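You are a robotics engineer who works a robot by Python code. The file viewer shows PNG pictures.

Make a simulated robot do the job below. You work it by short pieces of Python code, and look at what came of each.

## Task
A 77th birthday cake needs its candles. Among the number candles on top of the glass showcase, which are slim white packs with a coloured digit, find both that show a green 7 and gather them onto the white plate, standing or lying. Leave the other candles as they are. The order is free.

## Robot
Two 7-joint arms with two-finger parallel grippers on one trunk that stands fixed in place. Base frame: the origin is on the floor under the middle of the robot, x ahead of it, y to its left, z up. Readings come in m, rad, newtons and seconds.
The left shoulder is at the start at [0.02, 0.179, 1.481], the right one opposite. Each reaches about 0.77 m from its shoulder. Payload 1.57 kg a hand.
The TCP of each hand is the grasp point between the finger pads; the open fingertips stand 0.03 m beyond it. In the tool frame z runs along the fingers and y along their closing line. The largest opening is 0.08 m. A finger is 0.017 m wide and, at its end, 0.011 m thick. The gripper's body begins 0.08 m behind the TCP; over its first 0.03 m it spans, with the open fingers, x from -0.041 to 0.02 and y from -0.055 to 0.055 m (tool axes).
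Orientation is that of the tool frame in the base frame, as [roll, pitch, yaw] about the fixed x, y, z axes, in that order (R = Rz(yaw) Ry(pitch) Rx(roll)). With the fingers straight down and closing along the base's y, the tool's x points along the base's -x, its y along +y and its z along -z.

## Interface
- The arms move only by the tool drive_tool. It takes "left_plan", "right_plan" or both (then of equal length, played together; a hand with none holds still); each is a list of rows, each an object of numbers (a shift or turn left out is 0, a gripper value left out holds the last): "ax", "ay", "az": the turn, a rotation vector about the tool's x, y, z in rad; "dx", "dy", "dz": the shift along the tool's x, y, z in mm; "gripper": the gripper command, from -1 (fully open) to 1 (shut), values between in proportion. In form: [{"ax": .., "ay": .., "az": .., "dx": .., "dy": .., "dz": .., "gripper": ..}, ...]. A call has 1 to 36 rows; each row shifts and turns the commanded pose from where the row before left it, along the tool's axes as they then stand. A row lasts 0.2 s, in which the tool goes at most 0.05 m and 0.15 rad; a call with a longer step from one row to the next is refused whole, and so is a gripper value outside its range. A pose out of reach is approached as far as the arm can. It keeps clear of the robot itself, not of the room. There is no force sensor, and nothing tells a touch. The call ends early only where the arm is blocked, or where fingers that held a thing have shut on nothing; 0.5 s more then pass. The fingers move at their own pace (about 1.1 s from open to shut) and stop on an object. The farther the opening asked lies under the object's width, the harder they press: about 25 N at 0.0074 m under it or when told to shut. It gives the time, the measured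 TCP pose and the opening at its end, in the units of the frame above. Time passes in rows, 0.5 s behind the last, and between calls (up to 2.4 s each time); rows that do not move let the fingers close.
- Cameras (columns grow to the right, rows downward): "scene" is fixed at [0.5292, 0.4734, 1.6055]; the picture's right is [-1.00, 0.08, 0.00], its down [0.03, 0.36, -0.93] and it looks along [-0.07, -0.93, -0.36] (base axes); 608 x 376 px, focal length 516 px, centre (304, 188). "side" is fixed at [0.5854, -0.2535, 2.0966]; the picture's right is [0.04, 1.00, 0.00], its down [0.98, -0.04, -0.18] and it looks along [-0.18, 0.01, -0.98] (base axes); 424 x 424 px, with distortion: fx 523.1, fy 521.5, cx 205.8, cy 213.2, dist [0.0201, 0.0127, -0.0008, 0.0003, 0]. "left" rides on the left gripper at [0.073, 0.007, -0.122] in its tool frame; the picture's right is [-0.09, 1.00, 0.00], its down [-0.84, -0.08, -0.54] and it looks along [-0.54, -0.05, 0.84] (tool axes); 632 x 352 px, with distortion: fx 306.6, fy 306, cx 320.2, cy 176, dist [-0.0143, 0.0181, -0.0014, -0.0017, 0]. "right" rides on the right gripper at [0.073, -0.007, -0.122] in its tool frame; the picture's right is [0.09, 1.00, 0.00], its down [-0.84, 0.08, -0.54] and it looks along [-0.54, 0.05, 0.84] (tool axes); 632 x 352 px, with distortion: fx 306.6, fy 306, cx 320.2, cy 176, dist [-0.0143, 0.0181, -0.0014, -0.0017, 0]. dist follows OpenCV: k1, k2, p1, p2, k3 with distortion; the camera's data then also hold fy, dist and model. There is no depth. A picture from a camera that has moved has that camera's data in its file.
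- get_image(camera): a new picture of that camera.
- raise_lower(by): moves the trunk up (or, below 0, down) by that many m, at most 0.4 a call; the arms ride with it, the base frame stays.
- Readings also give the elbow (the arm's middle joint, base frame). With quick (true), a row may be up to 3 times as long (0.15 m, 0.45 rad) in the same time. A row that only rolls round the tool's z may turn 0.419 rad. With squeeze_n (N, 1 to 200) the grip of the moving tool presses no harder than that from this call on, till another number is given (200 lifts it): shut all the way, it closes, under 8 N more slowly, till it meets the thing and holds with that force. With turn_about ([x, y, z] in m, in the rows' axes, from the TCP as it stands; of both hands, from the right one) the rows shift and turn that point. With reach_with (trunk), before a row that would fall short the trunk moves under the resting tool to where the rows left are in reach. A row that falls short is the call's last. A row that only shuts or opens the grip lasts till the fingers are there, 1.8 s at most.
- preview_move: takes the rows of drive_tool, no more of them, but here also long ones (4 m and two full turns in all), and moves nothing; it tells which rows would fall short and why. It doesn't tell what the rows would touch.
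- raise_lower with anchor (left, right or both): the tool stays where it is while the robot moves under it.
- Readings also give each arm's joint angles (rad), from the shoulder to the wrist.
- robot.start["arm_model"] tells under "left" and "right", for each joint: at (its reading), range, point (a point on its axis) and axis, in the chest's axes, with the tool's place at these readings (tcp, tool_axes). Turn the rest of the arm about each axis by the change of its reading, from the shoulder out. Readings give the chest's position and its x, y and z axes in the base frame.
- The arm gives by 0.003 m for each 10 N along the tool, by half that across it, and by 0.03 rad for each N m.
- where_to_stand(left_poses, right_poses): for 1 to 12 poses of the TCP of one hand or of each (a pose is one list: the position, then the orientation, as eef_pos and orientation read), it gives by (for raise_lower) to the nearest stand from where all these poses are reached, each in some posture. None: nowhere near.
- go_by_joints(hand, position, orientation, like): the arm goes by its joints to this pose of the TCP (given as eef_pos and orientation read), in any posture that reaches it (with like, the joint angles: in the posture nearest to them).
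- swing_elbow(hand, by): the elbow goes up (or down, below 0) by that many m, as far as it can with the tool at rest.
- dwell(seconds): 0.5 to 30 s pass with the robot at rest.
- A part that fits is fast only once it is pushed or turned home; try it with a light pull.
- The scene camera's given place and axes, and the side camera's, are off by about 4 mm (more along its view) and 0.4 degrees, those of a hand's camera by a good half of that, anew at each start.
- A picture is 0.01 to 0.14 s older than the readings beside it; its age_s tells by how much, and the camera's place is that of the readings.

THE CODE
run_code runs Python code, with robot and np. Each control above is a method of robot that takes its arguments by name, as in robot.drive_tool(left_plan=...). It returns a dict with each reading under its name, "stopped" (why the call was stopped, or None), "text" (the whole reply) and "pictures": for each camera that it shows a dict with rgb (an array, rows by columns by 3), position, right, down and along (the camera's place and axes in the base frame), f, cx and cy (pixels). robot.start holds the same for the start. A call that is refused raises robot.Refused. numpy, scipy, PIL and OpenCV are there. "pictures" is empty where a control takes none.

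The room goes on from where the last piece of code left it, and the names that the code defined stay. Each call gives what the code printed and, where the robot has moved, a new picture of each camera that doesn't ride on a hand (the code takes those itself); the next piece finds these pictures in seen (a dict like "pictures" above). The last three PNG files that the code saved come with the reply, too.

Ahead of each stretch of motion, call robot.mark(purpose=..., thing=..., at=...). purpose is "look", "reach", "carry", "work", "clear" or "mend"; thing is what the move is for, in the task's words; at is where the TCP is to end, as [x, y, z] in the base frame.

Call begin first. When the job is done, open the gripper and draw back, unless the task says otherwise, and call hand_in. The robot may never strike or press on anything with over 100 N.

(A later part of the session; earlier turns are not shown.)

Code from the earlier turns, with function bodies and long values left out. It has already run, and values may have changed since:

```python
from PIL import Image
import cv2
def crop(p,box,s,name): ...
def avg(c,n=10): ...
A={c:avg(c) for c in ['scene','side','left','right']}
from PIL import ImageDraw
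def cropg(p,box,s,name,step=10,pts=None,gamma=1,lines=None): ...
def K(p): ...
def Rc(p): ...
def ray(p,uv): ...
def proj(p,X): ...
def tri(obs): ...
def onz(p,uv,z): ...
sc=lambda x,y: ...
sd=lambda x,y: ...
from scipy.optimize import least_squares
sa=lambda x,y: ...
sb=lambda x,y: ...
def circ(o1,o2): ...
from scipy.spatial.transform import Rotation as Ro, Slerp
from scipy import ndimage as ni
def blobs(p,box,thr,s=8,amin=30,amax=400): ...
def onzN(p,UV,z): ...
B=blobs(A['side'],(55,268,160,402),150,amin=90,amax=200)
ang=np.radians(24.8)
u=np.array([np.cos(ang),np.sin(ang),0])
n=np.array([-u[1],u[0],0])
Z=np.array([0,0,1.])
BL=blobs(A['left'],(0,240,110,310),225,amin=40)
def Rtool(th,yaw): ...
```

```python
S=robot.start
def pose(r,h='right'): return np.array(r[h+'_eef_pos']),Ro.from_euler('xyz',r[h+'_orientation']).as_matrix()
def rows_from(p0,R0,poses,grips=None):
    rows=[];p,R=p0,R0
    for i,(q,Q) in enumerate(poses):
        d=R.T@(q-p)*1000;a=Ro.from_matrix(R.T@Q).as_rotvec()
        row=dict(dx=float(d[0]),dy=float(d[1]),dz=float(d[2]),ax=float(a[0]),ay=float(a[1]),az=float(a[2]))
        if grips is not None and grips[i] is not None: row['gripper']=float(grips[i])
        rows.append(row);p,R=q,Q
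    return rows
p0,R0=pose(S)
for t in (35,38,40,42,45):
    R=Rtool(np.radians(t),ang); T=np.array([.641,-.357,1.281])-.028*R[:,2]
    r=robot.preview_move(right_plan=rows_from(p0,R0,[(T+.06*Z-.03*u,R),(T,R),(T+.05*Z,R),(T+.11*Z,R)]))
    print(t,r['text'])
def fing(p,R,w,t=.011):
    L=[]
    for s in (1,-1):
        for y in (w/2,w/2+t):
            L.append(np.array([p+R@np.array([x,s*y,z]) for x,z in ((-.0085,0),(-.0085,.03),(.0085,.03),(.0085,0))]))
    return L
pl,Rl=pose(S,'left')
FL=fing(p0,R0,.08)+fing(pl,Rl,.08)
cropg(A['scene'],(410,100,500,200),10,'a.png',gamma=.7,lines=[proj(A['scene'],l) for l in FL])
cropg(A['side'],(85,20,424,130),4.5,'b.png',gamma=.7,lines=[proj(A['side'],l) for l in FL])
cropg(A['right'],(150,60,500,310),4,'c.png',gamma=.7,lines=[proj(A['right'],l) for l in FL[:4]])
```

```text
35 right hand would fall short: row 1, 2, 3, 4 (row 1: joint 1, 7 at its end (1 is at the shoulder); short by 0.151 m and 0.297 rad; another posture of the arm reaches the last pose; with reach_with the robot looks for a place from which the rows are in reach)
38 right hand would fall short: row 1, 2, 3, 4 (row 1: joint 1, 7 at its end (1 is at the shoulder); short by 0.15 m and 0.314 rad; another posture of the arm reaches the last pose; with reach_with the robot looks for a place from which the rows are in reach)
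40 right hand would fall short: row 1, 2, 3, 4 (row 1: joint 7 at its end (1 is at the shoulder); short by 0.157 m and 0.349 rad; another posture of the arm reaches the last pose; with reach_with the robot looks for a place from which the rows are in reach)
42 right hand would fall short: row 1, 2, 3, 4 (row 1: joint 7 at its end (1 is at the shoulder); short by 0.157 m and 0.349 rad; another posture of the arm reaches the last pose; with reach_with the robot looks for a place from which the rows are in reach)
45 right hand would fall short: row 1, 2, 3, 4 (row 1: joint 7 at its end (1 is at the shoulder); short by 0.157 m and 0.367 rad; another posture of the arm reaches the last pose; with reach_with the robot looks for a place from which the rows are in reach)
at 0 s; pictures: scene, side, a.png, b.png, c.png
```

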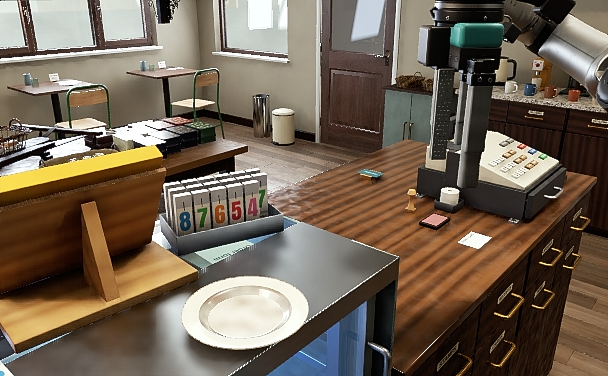

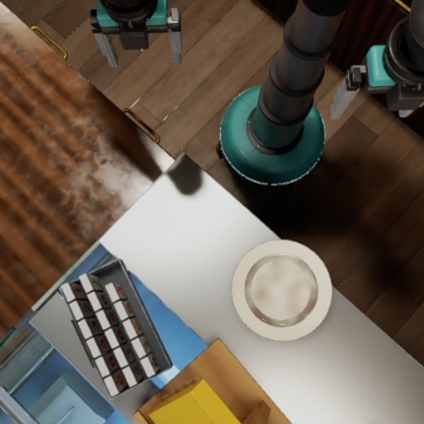

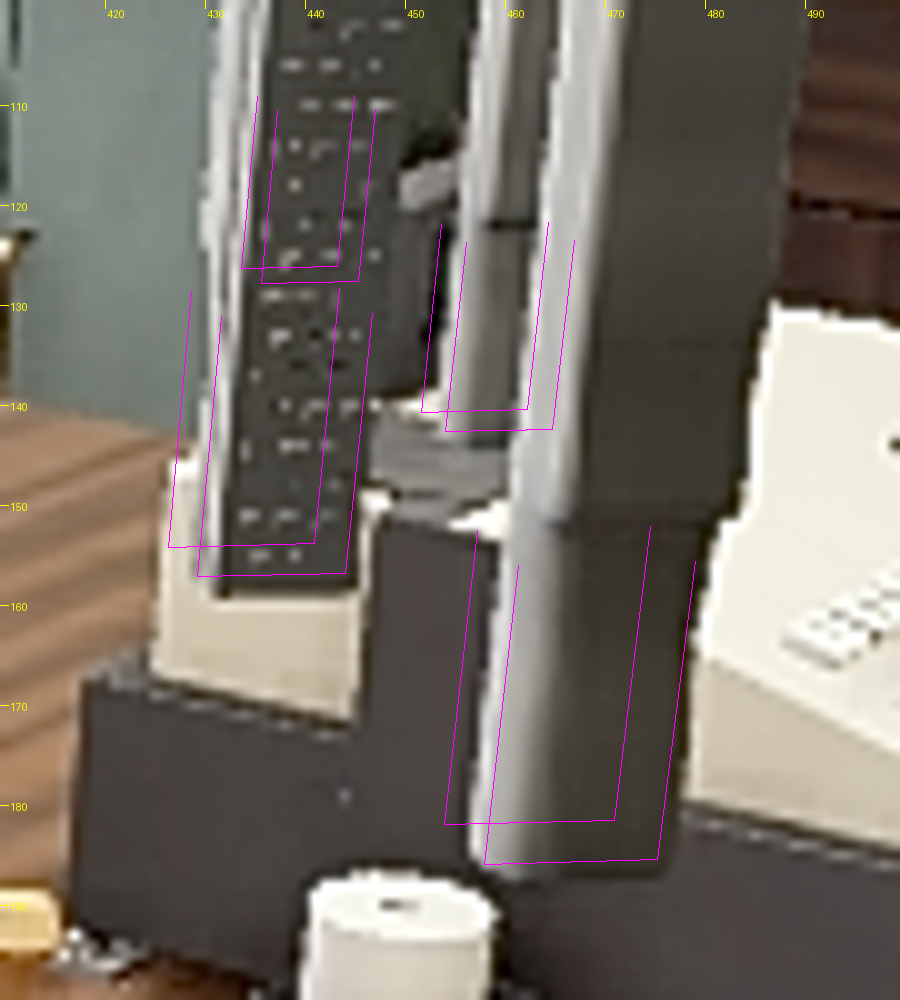

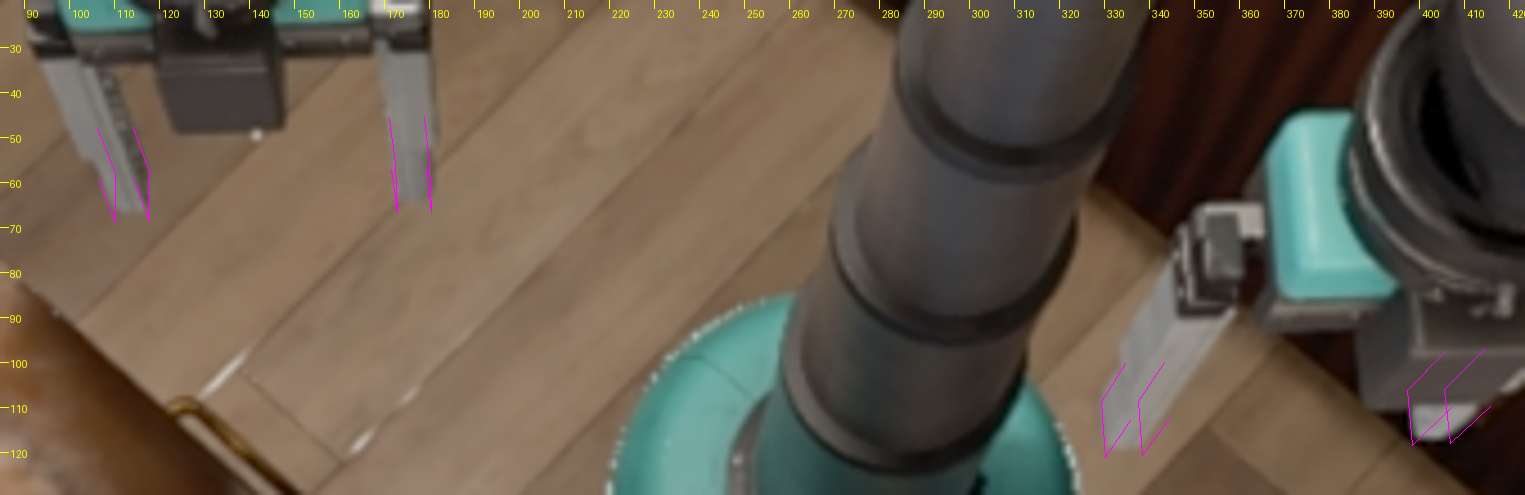

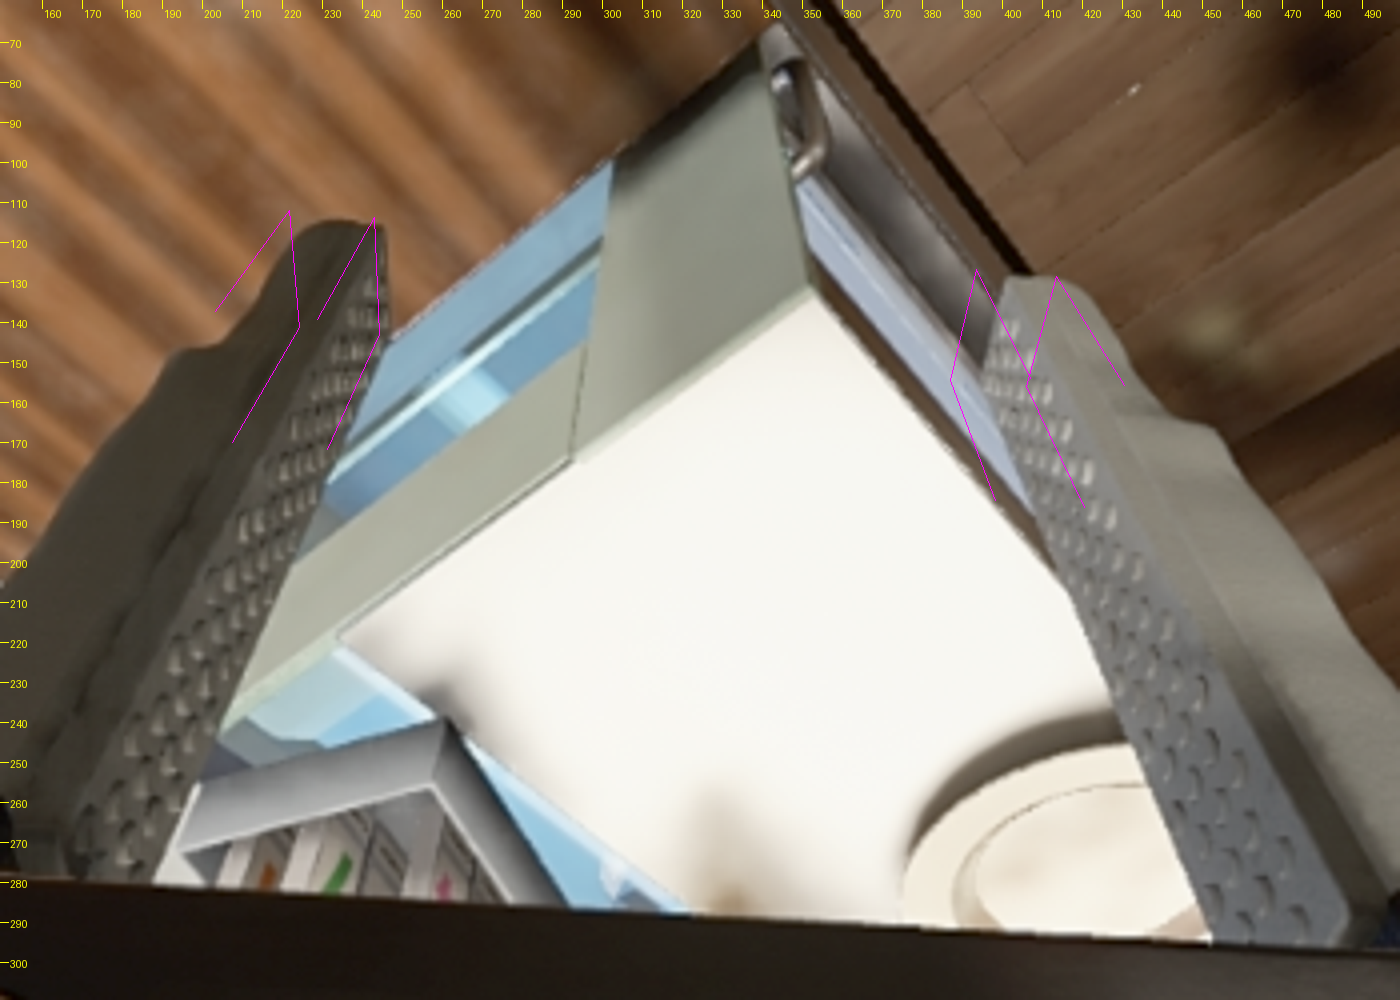

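```python
M=S['arm_model']['right']
at=np.array(M['at']);rng=np.array(M['range']);PT=np.array(M['point']);AX=np.array(M['axis']);AX/=np.linalg.norm(AX,axis=1)[:,None]
chest=np.array(S['chest position'])
def fk(q,ch=None):
    ch=chest if ch is None else ch
    R=np.eye(3);t=np.zeros(3);pts=[]
    for i in range(7):
        pts.append(R@PT[i]+t+ch)
        Ri=Ro.from_rotvec(AX[i]*(q[i]-at[i])).as_matrix()
        t=t+R@(PT[i]-Ri@PT[i]);R=R@Ri
    return R@np.array(M['tcp'])+t+ch,R@np.array(M['tool_axes']).T,pts
def ik(T,R,q0,w=1e-3):
    def f(q):
        p,Q,_=fk(q);return np.r_[(p-T),0.2*Ro.from_matrix(Q@R.T).as_rotvec(),w*(q-q0)]
    s=least_squares(f,np.clip(q0,rng[:,0]+.01,rng[:,1]-.01),bounds=(rng[:,0],rng[:,1]))
    return s.x,np.linalg.norm(s.fun[:6])
FLIP=np.diag([-1.,-1,1])
rs=np.random.RandomState(0)
for name,G in (('end7',[.541,-.437,1.281]),('front7',[.641,-.357,1.281]),('plate',[.562,-.125,1.285])):
  for fl in (0,1):
    R=Rtool(np.radians(38),ang); T=np.array(G)-.028*R[:,2]
    if fl:R=R@FLIP
    for seed in (at,np.array([1.5,.7,.5,.6,-.5,1,-2.5]),np.array([1.5,.7,.5,.6,-.5,1,0]),np.array([1.5,.7,.5,.6,2,-1,0]),np.array([1.5,.7,1.5,.6,-2,-1,0]),np.array([1.5,.7,0,.6,-2,1,0])):
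        q,e=ik(T,R,seed)
        if e<1e-3: print(name,fl,q.round(2),fk(q)[2][3].round(3))
for t in (32,35,38,40,42,45):
    R=Rtool(np.radians(t),ang)@FLIP; T=np.array([.641,-.357,1.281])-.028*R[:,2]
    r=robot.preview_move(right_plan=rows_from(p0,R0,[(T+.06*Z-.03*u,R),(T,R),(T+.05*Z,R),(T+.11*Z,R)]))
    print(t,r['text'])
```

```text
end7 0 [ 0.86  1.02 -0.36  1.14 -1.77  1.36  2.53] [ 0.159 -0.423  1.396]
end7 0 [ 0.85  1.   -0.3   1.14  1.33 -1.39 -0.62] [ 0.162 -0.419  1.391]
end7 0 [ 1.87  0.23  2.08  1.14 -1.42 -1.32 -1.84] [ 0.29  -0.269  1.55 ]
end7 0 [ 0.91  0.51  0.51  1.14 -2.66  1.81  2.19] [ 0.232 -0.332  1.348]
end7 1 [ 0.86  1.03 -0.37  1.14 -1.76  1.35 -0.61] [ 0.158 -0.423  1.397]
end7 1 [ 0.88  1.04 -0.41  1.14 -1.74  1.34 -0.61] [ 0.157 -0.425  1.4  ]
end7 1 [ 0.91  1.08 -0.49  1.14 -1.69  1.3  -0.6 ] [ 0.154 -0.429  1.407]
end7 1 [ 0.81  0.75  0.13  1.14  0.94 -1.62  2.41] [ 0.192 -0.381  1.357]
end7 1 [ 1.93  0.26  2.17  1.14 -1.53 -1.25  1.3 ] [ 0.283 -0.278  1.562]
end7 1 [ 0.83  0.96 -0.23  1.14 -1.87  1.42 -0.63] [ 0.165 -0.415  1.384]
front7 0 [ 1.21  0.66 -0.52  0.73 -2.01  1.29  2.5 ] [ 0.252 -0.347  1.419]
front7 0 [ 1.21  0.65 -0.5   0.73  1.12 -1.3  -0.64] [ 0.253 -0.345  1.418]
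front7 0 [ 1.74  0.16  2.09  0.73 -1.42 -1.18 -1.43] [ 0.302 -0.249  1.513]
front7 0 [ 1.16  0.46  0.08  0.73 -2.54  1.46  2.36] [ 0.27  -0.31   1.401]
front7 1 [ 1.21  0.67 -0.55  0.73 -1.99  1.29 -0.63] [ 0.252 -0.348  1.42 ]
front7 1 [ 1.22  0.68 -0.59  0.73 -1.96  1.27 -0.63] [ 0.251 -0.349  1.422]
front7 1 [ 1.26  0.71 -0.74  0.73 -1.84  1.23 -0.61] [ 0.248 -0.355  1.429]
front7 1 [ 1.16  0.54 -0.14  0.73  0.8  -1.41  2.42] [ 0.263 -0.325  1.405]
front7 1 [ 1.76  0.17  2.16  0.73 -1.5  -1.15  1.71] [ 0.301 -0.252  1.519]
front7 1 [ 1.19  0.62 -0.4   0.73 -2.11  1.33 -0.66] [ 0.255 -0.34   1.413]
plate 0 [ 1.01  0.67 -0.79  1.72 -2.2   1.38 -2.82] [ 0.235 -0.344  1.369]
plate 0 [ 1.05  0.7  -0.85  1.72 -2.17  1.34 -2.79] [ 0.235 -0.35   1.378]
plate 0 [ 0.73  0.04 -0.02  1.72 -2.82  1.82  2.89] [ 0.236 -0.192  1.283]
plate 0 [ 0.94  0.6  -0.66  1.72  0.88 -1.46  0.26] [ 0.235 -0.329  1.35 ]
plate 0 [ 0.73  0.01  0.01  1.72 -2.86  1.83  2.85] [ 0.236 -0.183  1.283]
plate 1 [ 0.79  0.36 -0.33  1.72 -2.5   1.66  0.05] [ 0.235 -0.273  1.305]
plate 1 [ 0.77  0.28 -0.25  1.72 -2.57  1.71 -0.02] [ 0.235 -0.254  1.296]
plate 1 [ 1.    0.66 -0.76  1.72 -2.21  1.39  0.32] [ 0.235 -0.342  1.366]
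plate 1 [ 0.77 -0.26  0.28  1.72 -0.04 -1.87  2.55] [ 0.238 -0.112  1.297]
plate 1 [ 0.94  0.6  -0.66  1.72 -2.26  1.46  0.27] [ 0.235 -0.329  1.35 ]
32 right hand would fall short: row 4 (row 4: the arm is stretched; short by 0.021 m and 0.0 rad; no clear posture reaches the last pose from here; it does with the tool turned by [-0.07, -0.227, -0.105] rad about the base axes; with reach_with the robot looks for a place from which the rows are in reach)
35 every row is in reach
38 every row is in reach
40 every row is in reach
42 every row is in reach
45 every row is in reach
at 0 s; pictures: scene, side
```

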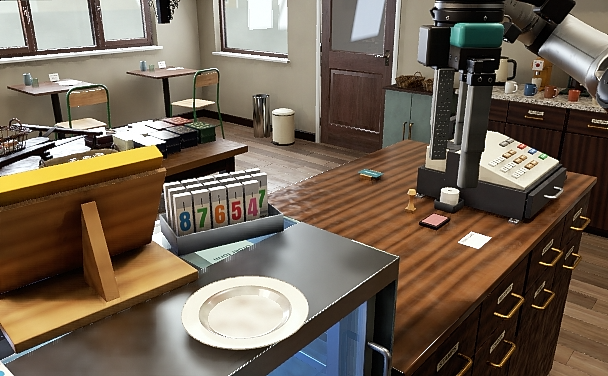

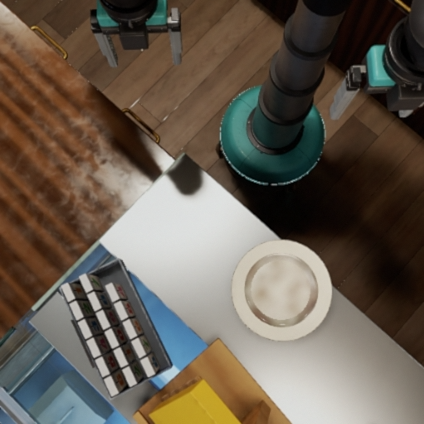

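```python
from math import comb
def bez(C,s):
    C=np.array(C);k=len(C)-1
    return sum(comb(k,i)*s**i*(1-s)**(k-i)*C[i] for i in range(k+1))
def prof(N,ra=.25,rb=None):
    rb=ra if rb is None else rb
    t=np.linspace(0,1,2001)
    v=np.ones_like(t)
    if ra>0: v*=np.sin(np.clip(t/ra,0,1)*np.pi/2)
    if rb>0: v*=np.sin(np.clip((1-t)/rb,0,1)*np.pi/2)
    s=np.cumsum(v);s=(s-s[0])/(s[-1]-s[0])
    return np.interp(np.arange(1,N+1)/N,t,s)
def path(C,Ra,Rb,N,ra=.25,rb=None):
    ss=np.linspace(0,1,400);Pp=np.array([bez(C,s) for s in ss]);L=np.r_[0,np.cumsum(np.linalg.norm(np.diff(Pp,axis=0),axis=1))];L/=L[-1]
    sl=Slerp([0,1],Ro.from_matrix([Ra,Rb]))
    return [(bez(C,np.interp(s,L,ss)),sl(min(s,1)).as_matrix()) for s in prof(N,ra,rb)]
def chk(rows): print(len(rows),'rows, max step',max(np.linalg.norm([r['dx'],r['dy'],r['dz']]) for r in rows).round(1),max(np.linalg.norm([r['ax'],r['ay'],r['az']]) for r in rows).round(3))
gv=lambda w:1-2*w/.08
TH=np.radians(35);RG=Rtool(TH,ang)@FLIP;zt=RG[:,2]
top1=np.array([.543,-.437,1.290]);top2=np.array([.643,-.3575,1.290])
G1=top1+.004*u-.017*Z-.03*zt
G2=top2+.006*u-.0115*Z-.03*zt
H1=G1-.06*zt
ps=path([p0,p0+(H1-p0)*.4+.03*Z,H1-.06*zt,H1],R0,RG,24,.2)
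gr=list(np.interp(np.arange(24),[0,16],[-.95,gv(.019)]))
rows1=rows_from(p0,R0,ps,gr);chk(rows1)
PL=np.array([.563,-.125,1.295])-.03*zt
rest=[(G1,RG),(G1+.11*Z,RG),(PL+.02*u+.05*Z,RG),(PL+.02*u,RG),(PL+.05*Z,RG),(G2-.05*zt,RG),(G2,RG),(G2+.06*Z,RG),(PL-.02*u+.05*Z,RG),(PL-.02*u,RG)]
print(robot.preview_move(right_plan=rows_from(p0,R0,ps+rest))['text'])
q=at.copy()
for T,R in ps+rest:
    q,e=ik(T,R,q);print(T.round(3),q.round(2),round(e,4),fk(q)[2][3].round(2))
```

```text
24 rows, max step 15.5 0.133
every row is in reach
[ 0.232 -0.329  1.413] [ 0.61  1.75 -0.12  2.23 -1.13  1.85 -2.46] 0.0 [ 0.02 -0.47  1.54]
[ 0.239 -0.332  1.413] [ 0.56  1.75 -0.09  2.2  -1.13  1.85 -2.43] 0.0 [ 0.02 -0.47  1.54]
[ 0.249 -0.337  1.414] [ 0.48  1.75 -0.04  2.14 -1.13  1.83 -2.38] 0.0 [ 0.02 -0.47  1.54]
[ 0.261 -0.344  1.414] [ 0.39  1.77  0.01  2.07 -1.12  1.79 -2.33] 0.0 [ 0.02 -0.46  1.55]
[ 0.275 -0.351  1.413] [ 0.3   1.8   0.05  1.99 -1.1   1.74 -2.27] 0.0 [ 0.03 -0.46  1.55]
[ 0.288 -0.358  1.413] [ 0.22  1.82  0.08  1.91 -1.07  1.69 -2.22] 0.0 [ 0.03 -0.46  1.56]
[ 0.302 -0.366  1.412] [ 0.15  1.84  0.1   1.84 -1.04  1.65 -2.16] 0.0 [ 0.04 -0.46  1.57]
[ 0.315 -0.373  1.411] [ 0.08  1.87  0.12  1.77 -1.01  1.6  -2.1 ] 0.0 [ 0.04 -0.46  1.57]
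[ 0.329 -0.381  1.41 ] [ 0.01  1.89  0.14  1.7  -0.98  1.56 -2.04] 0.0 [ 0.05 -0.45  1.57]
[ 0.342 -0.388  1.408] [-0.05  1.9   0.15  1.63 -0.94  1.52 -1.98] 0.0 [ 0.05 -0.45  1.58]
[ 0.356 -0.396  1.406] [-0.11  1.92  0.17  1.56 -0.9   1.47 -1.91] 0.0 [ 0.06 -0.45  1.58]
[ 0.369 -0.404  1.404] [-0.17  1.94  0.18  1.5  -0.86  1.43 -1.85] 0.0 [ 0.07 -0.45  1.58]
[ 0.382 -0.411  1.402] [-0.23  1.95  0.19  1.44 -0.82  1.38 -1.77] 0.0 [ 0.07 -0.45  1.58]
[ 0.396 -0.418  1.399] [-0.29  1.97  0.21  1.39 -0.77  1.34 -1.7 ] 0.0 [ 0.08 -0.45  1.59]
[ 0.409 -0.426  1.396] [-0.34  1.98  0.22  1.34 -0.73  1.29 -1.62] 0.0 [ 0.09 -0.44  1.59]
[ 0.422 -0.433  1.392] [-0.4   2.    0.23  1.3  -0.69  1.24 -1.54] 0.0 [ 0.09 -0.44  1.59]
[ 0.435 -0.439  1.388] [-0.45  2.01  0.23  1.26 -0.64  1.19 -1.46] 0.0 [ 0.1  -0.44  1.59]
[ 0.449 -0.446  1.383] [-0.51  2.03  0.24  1.22 -0.6   1.14 -1.37] 0.0 [ 0.11 -0.44  1.59]
[ 0.462 -0.451  1.377] [-0.56  2.05  0.24  1.19 -0.56  1.08 -1.28] 0.0 [ 0.12 -0.43  1.58]
[ 0.475 -0.456  1.37 ] [-0.61  2.07  0.24  1.17 -0.52  1.02 -1.18] 0.0 [ 0.13 -0.43  1.58]
[ 0.486 -0.458  1.362] [-0.65  2.09  0.24  1.16 -0.49  0.95 -1.09] 0.0 [ 0.13 -0.43  1.58]
[ 0.494 -0.458  1.354] [-0.68  2.1   0.23  1.17 -0.47  0.89 -1.  ] 0.0 [ 0.14 -0.43  1.58]
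[ 0.498 -0.458  1.349] [-0.69  2.11  0.22  1.18 -0.46  0.85 -0.94] 0.0 [ 0.14 -0.43  1.58]
[ 0.5   -0.457  1.347] [-0.69  2.12  0.21  1.19 -0.46  0.83 -0.92] 0.0 [ 0.14 -0.43  1.58]
[ 0.531 -0.443  1.298] [-0.97  2.18  0.35  1.08 -0.35  0.75 -0.99] 0.0 [ 0.18 -0.41  1.56]
[ 0.531 -0.443  1.408] [-0.74  2.25  0.29  1.   -0.39  0.98 -0.88] 0.0 [ 0.17 -0.4   1.6 ]
[ 0.566 -0.124  1.37 ] [-0.96  2.57  0.82  1.55 -1.26  0.67  0.4 ] 0.0 [ 0.24 -0.32  1.61]
[ 0.566 -0.124  1.32 ] [-1.05  2.57  0.8   1.57 -1.4   0.58  0.5 ] 0.0 [ 0.25 -0.32  1.59]
[ 0.547 -0.132  1.37 ] [-0.93  2.5   0.83  1.65 -1.34  0.68  0.46] 0.0 [ 0.23 -0.34  1.61]
[ 0.607 -0.374  1.344] [-1.15  2.4   0.65  0.8  -0.48  0.89 -0.77] 0.0001 [ 0.24 -0.36  1.55]
[ 0.633 -0.362  1.303] [-1.15  2.57  0.25  0.83  0.05  0.7  -0.99] 0.0147 [ 0.26 -0.33  1.56]
[ 0.633 -0.362  1.363] [-1.15  2.57  0.41  0.64 -0.15  0.93 -0.86] 0.0057 [ 0.26 -0.33  1.56]
[ 0.529 -0.141  1.37 ] [-0.75  2.57  0.58  1.74 -1.18  0.52  0.42] 0.0 [ 0.21 -0.32  1.65]
[ 0.529 -0.141  1.32 ] [-0.86  2.57  0.57  1.76 -1.4   0.43  0.59] 0.0 [ 0.23 -0.33  1.63]
at 0 s; pictures: scene, side
```

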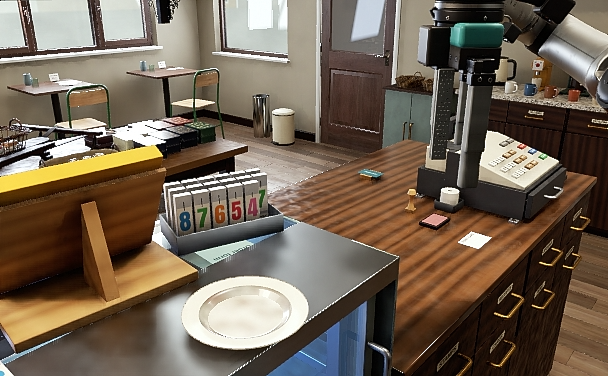

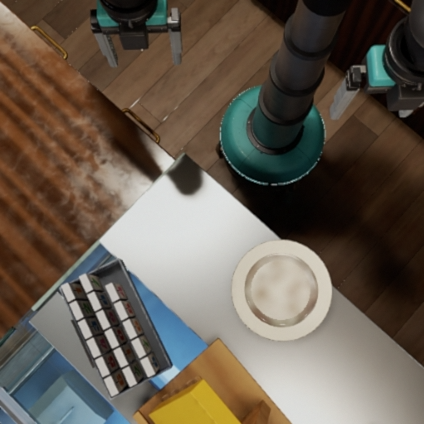

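```python
robot.mark(purpose='reach',thing='green 7 candle at the end of the middle row',at=[float(x) for x in G1])
r=robot.drive_tool(right_plan=rows1);print(r['text']);print(H1,Ro.from_matrix(RG).as_euler('xyz'))
r1=r
A1={c:avg(c,6) for c in ['scene','side','left','right']}
cropg(A1['right'],(0,0,632,352),2.4,'a.png',step=50)
cropg(A1['scene'],(150,100,350,260),6,'b.png')
cropg(A1['side'],(20,190,190,410),5,'c.png')
```

```text
t: 5.3
left_eef_pos: [0.338, -0.0271, 1.4593]
left_orientation: [-3.142, -0.001, 3.141]
left_gripper_width: 0.0799
left_joint angles: [2.07, 0.272, -1.524, 1.641, 2.066, -1.709, 1.415]
left_elbow: [0.2698, 0.231, 1.6183]
right_eef_pos: [0.5011, -0.4581, 1.348]
right_orientation: [3.135, -0.613, 0.438]
right_gripper_width: 0.0187
right_joint angles: [-0.698, 2.126, 0.208, 1.175, -0.433, 0.829, -0.941]
right_elbow: [0.1395, -0.4235, 1.5844]
right joints allow a turn about the tool's z of: [4.538, -2.269]
trunk travel left (down, up): [-0.534, 0.036]
chest position: [0.0002, -0.0001, 1.4799]
chest axes: [[1.0, 0.0, 0.0], [0.0, 1.0, 0.0], [0.0, 0.0, 1.0]]
[ 0.4998 -0.457   1.3467] [ 3.1416 -0.6109  0.4328]
at 5 s; pictures: scene, side, a.png, b.png, c.png
```

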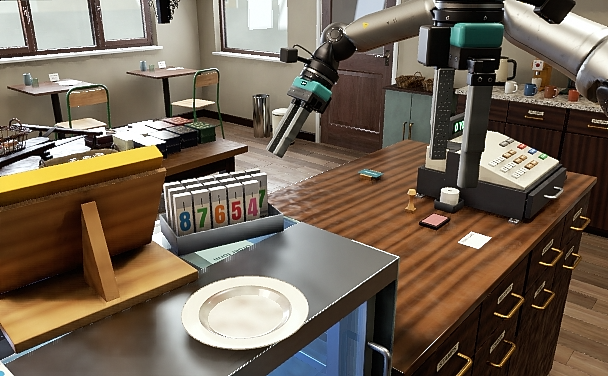

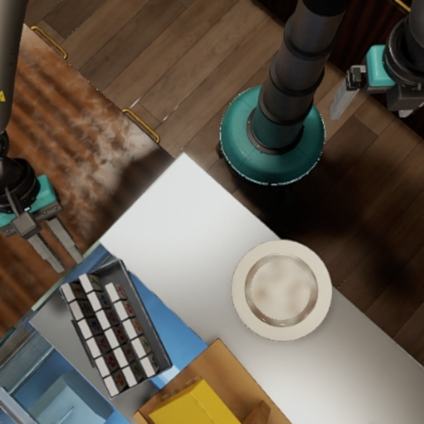

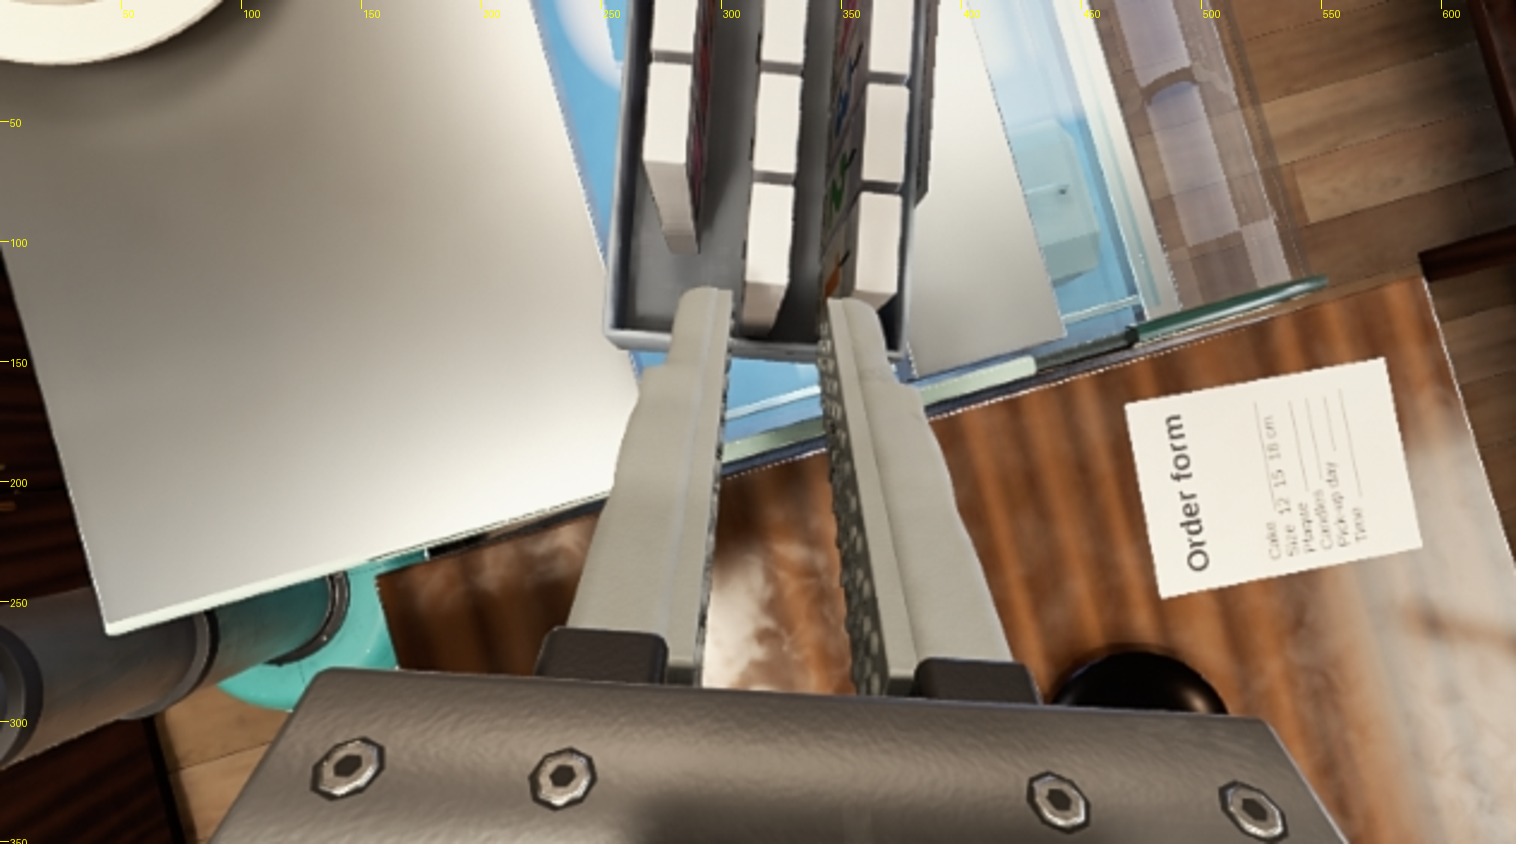

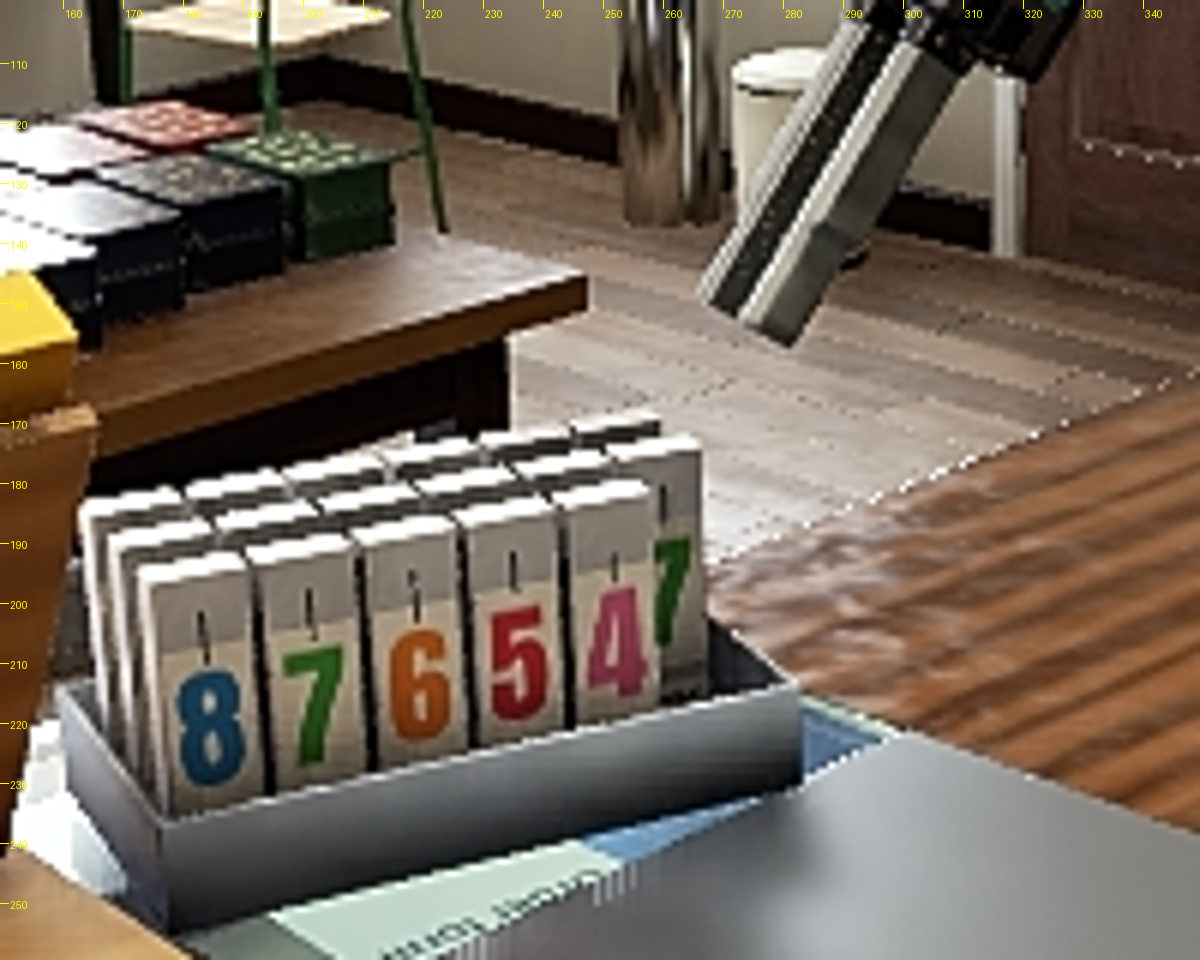

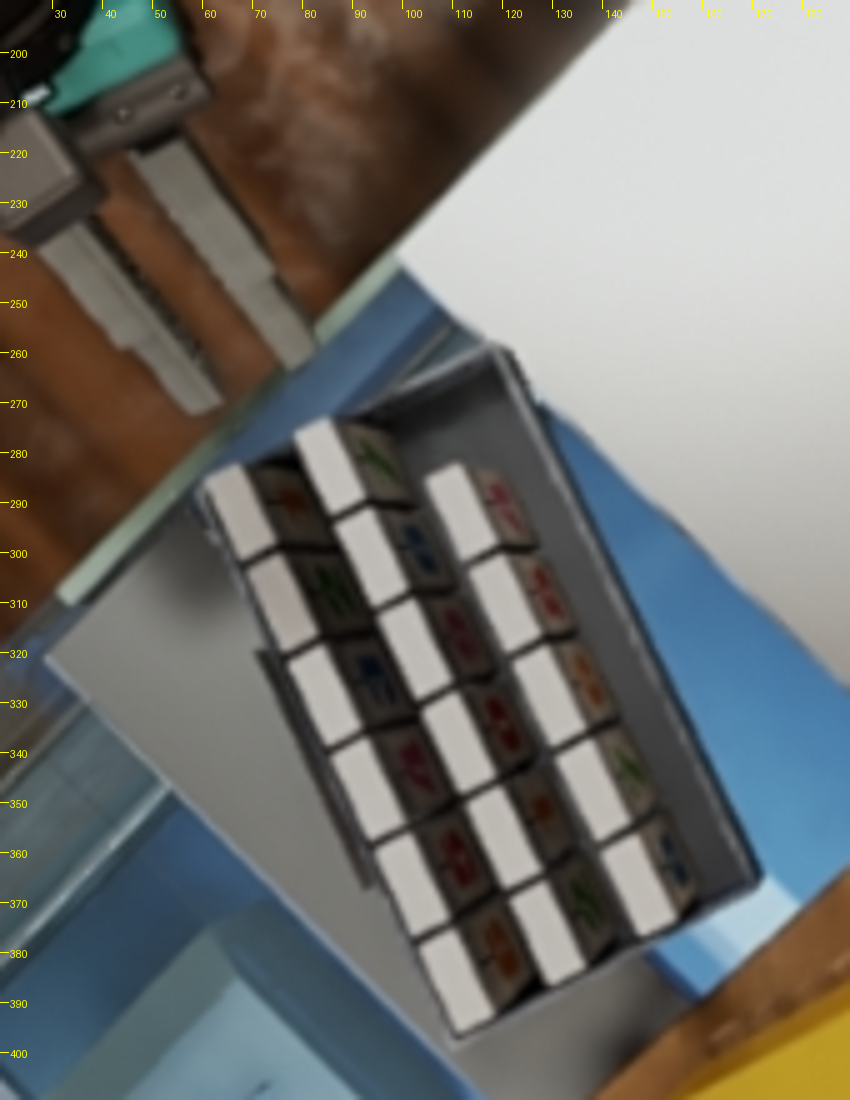

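```python
p1,R1=pose(r1)
F=fing(p1,R1,.0187)
cropg(A1['right'],(250,0,400,180),7,'a.png',lines=[proj(A1['right'],l) for l in F])
cropg(A1['scene'],(240,120,310,200),12,'b.png',lines=[proj(A1['scene'],l) for l in F])
cropg(A1['side'],(30,225,110,305),12,'c.png',lines=[proj(A1['side'],l) for l in F])
print(R1.T@(A1['right']['position']-p1), R1.T@Rc(A1['right']))
print(A1['right']['f32'][70:135:3,320].min(1))
BR=blobs(A1['right'],(255,0,390,135),205,amin=500,amax=1500)
for z in (1.285,1.29,1.295):
  for b in BR:
    X=onzN(A1['right'],b,z); c=X.mean(0); w,v=np.linalg.eigh(np.cov(X[:,:2].T))
    print(z,b.mean(0),c,'u %.4f n %.4f'%(c@u,c@n),np.sqrt(12*w),np.degrees(np.arctan(v[1,1]/v[0,1])).round(1))
```

```text
[ 0.0717 -0.0071 -0.1216] [[ 0.0909 -0.8376 -0.5386]
 [ 0.9959  0.0765  0.049 ]
 [ 0.0002 -0.5409  0.8411]]
[222.8333  86.6667 142.     220.8333 220.8333 222.     222.8333 224.
 222.8333 223.1667 222.6667 222.3333 223.8333 224.1667 222.6667 223.3333
 169.6667 130.     121.8333 114.1667 112.1667  94.8333]
1.285 [277.8711  46.8057] [ 0.5623 -0.3949  1.285 ] u 0.3448 n -0.5943 [0.011  0.0277] 25.3
1.285 [323.6648  50.9513] [ 0.5756 -0.4228  1.285 ] u 0.3452 n -0.6252 [0.011  0.0274] 25.3
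1.285 [320.5683  96.7706] [ 0.547  -0.4362  1.285 ] u 0.3136 n -0.6255 [0.0111 0.027 ] 26.4
1.29 [277.8711  46.8057] [ 0.5605 -0.3964  1.29  ] u 0.3425 n -0.5949 [0.0108 0.027 ] 25.3
1.29 [323.6648  50.9513] [ 0.5734 -0.4236  1.29  ] u 0.3429 n -0.6250 [0.0108 0.0267] 25.3
1.29 [320.5683  96.7706] [ 0.5456 -0.4367  1.29  ] u 0.3121 n -0.6253 [0.0108 0.0263] 26.4
1.295 [277.8711  46.8057] [ 0.5586 -0.3979  1.295 ] u 0.3402 n -0.5955 [0.0105 0.0263] 25.3
1.295 [323.6648  50.9513] [ 0.5713 -0.4244  1.295 ] u 0.3406 n -0.6249 [0.0105 0.0261] 25.3
1.295 [320.5683  96.7706] [ 0.5441 -0.4372  1.295 ] u 0.3105 n -0.6251 [0.0106 0.0257] 26.4
at 5 s; pictures: a.png, b.png, c.png
```

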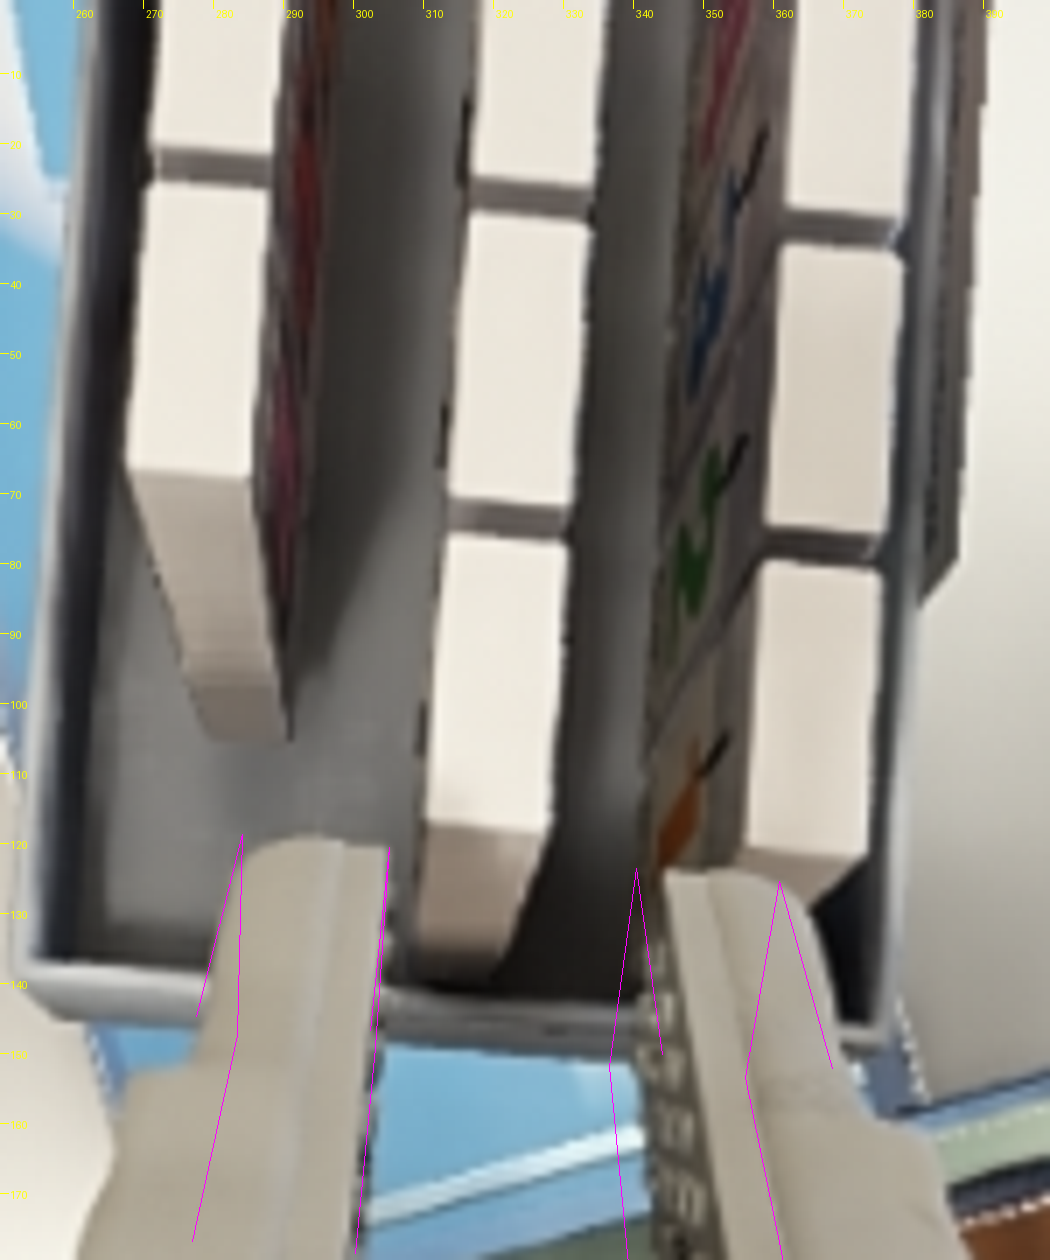

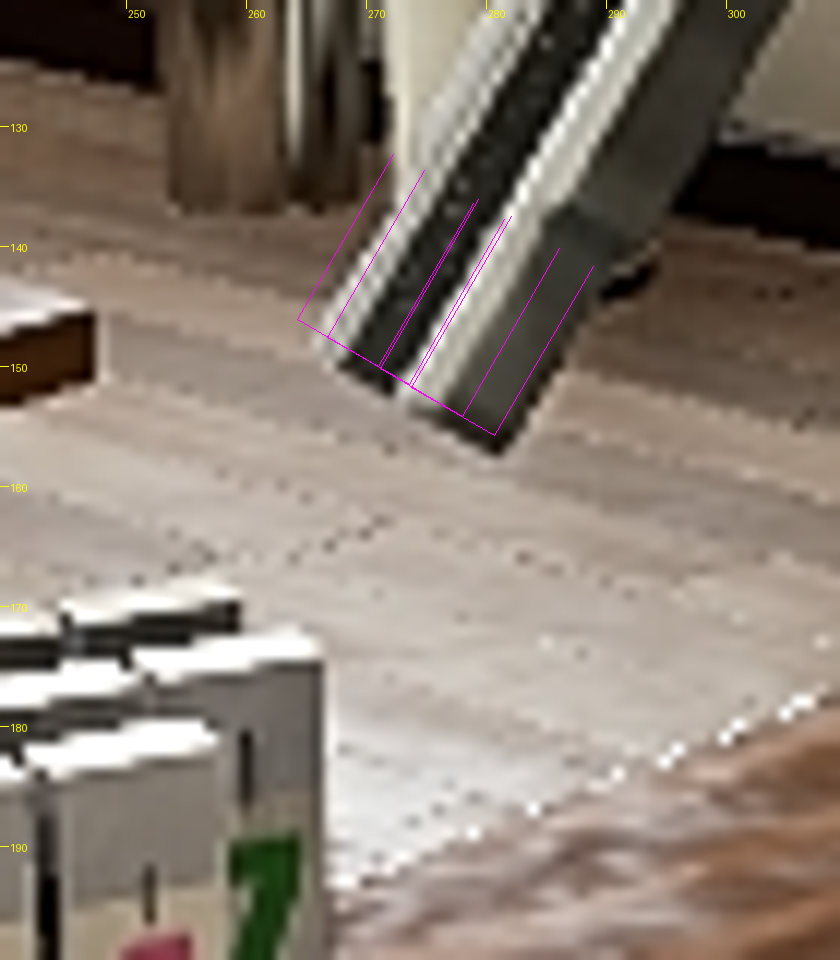

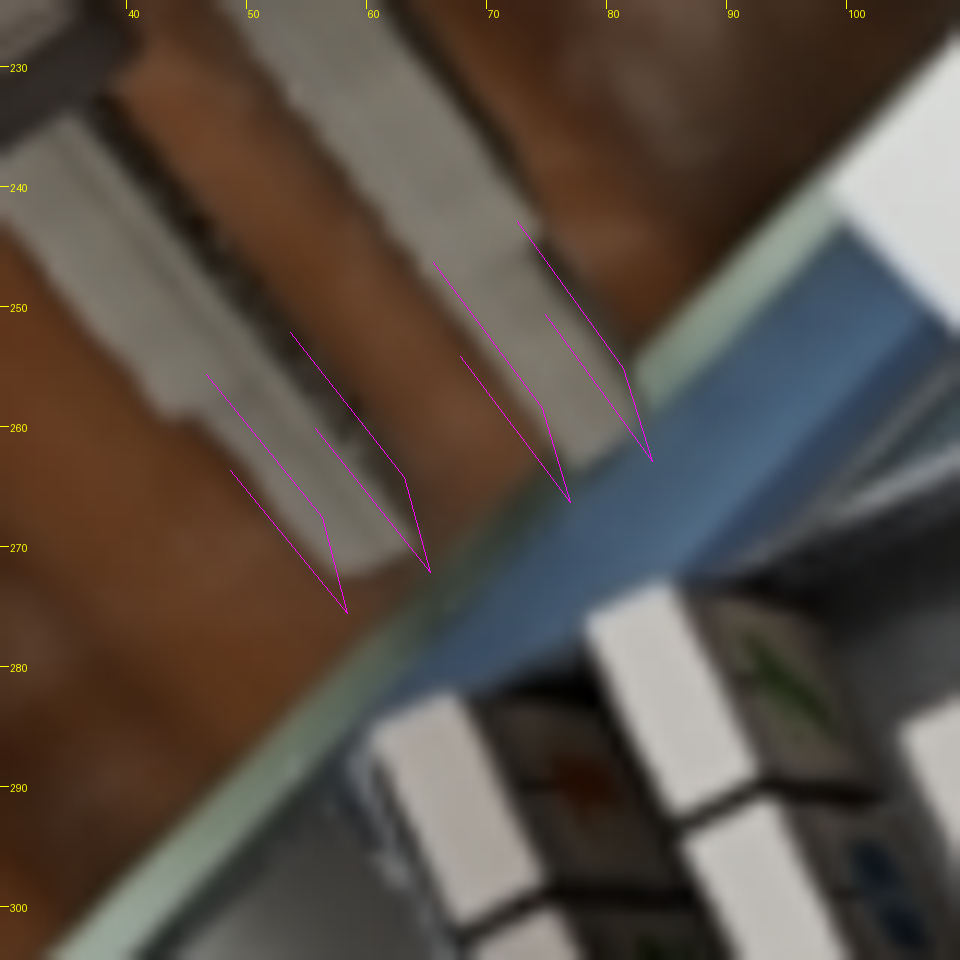

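```python
top1=.312*u-.6235*n+1.289*Z
G1=top1+.003*u-.016*Z-.03*zt
ps=path([p1,G1-.04*zt,G1-.02*zt,G1],R1,RG,7,.3,.5)
rows=rows_from(p1,R1,ps);chk(rows)
r=robot.drive_tool(right_plan=rows);print(r['text']);print(G1)
r2=r;p2,R2=pose(r)
A2={c:avg(c,6) for c in ['scene','side','right']}
F=fing(p2,R2,.0187)
cropg(A2['right'],(240,40,410,220),6,'a.png',lines=[proj(A2['right'],l) for l in F])
cropg(A2['scene'],(220,130,310,230),10,'b.png')
```

```text
7 rows, max step 12.4 0.001
t: 7.2
left_eef_pos: [0.338, -0.0271, 1.4593]
left_orientation: [-3.142, -0.001, 3.141]
left_gripper_width: 0.0799
left_joint angles: [2.07, 0.272, -1.524, 1.641, 2.066, -1.709, 1.415]
left_elbow: [0.2698, 0.231, 1.6183]
right_eef_pos: [0.5322, -0.4398, 1.2979]
right_orientation: [-3.133, -0.608, 0.433]
right_gripper_width: 0.0187
right_joint angles: [-0.976, 2.19, 0.354, 1.07, -0.333, 0.757, -0.998]
right_elbow: [0.1817, -0.4113, 1.5582]
right joints allow a turn about the tool's z of: [4.538, -2.269]
trunk travel left (down, up): [-0.534, 0.036]
chest position: [0.0001, -0.0001, 1.4799]
chest axes: [[1.0, 0.0, 0.0001], [0.0, 1.0, 0.0001], [-0.0001, -0.0001, 1.0]]
[ 0.5319 -0.4411  1.2976]
at 7 s; pictures: scene, side, a.png, b.png
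```

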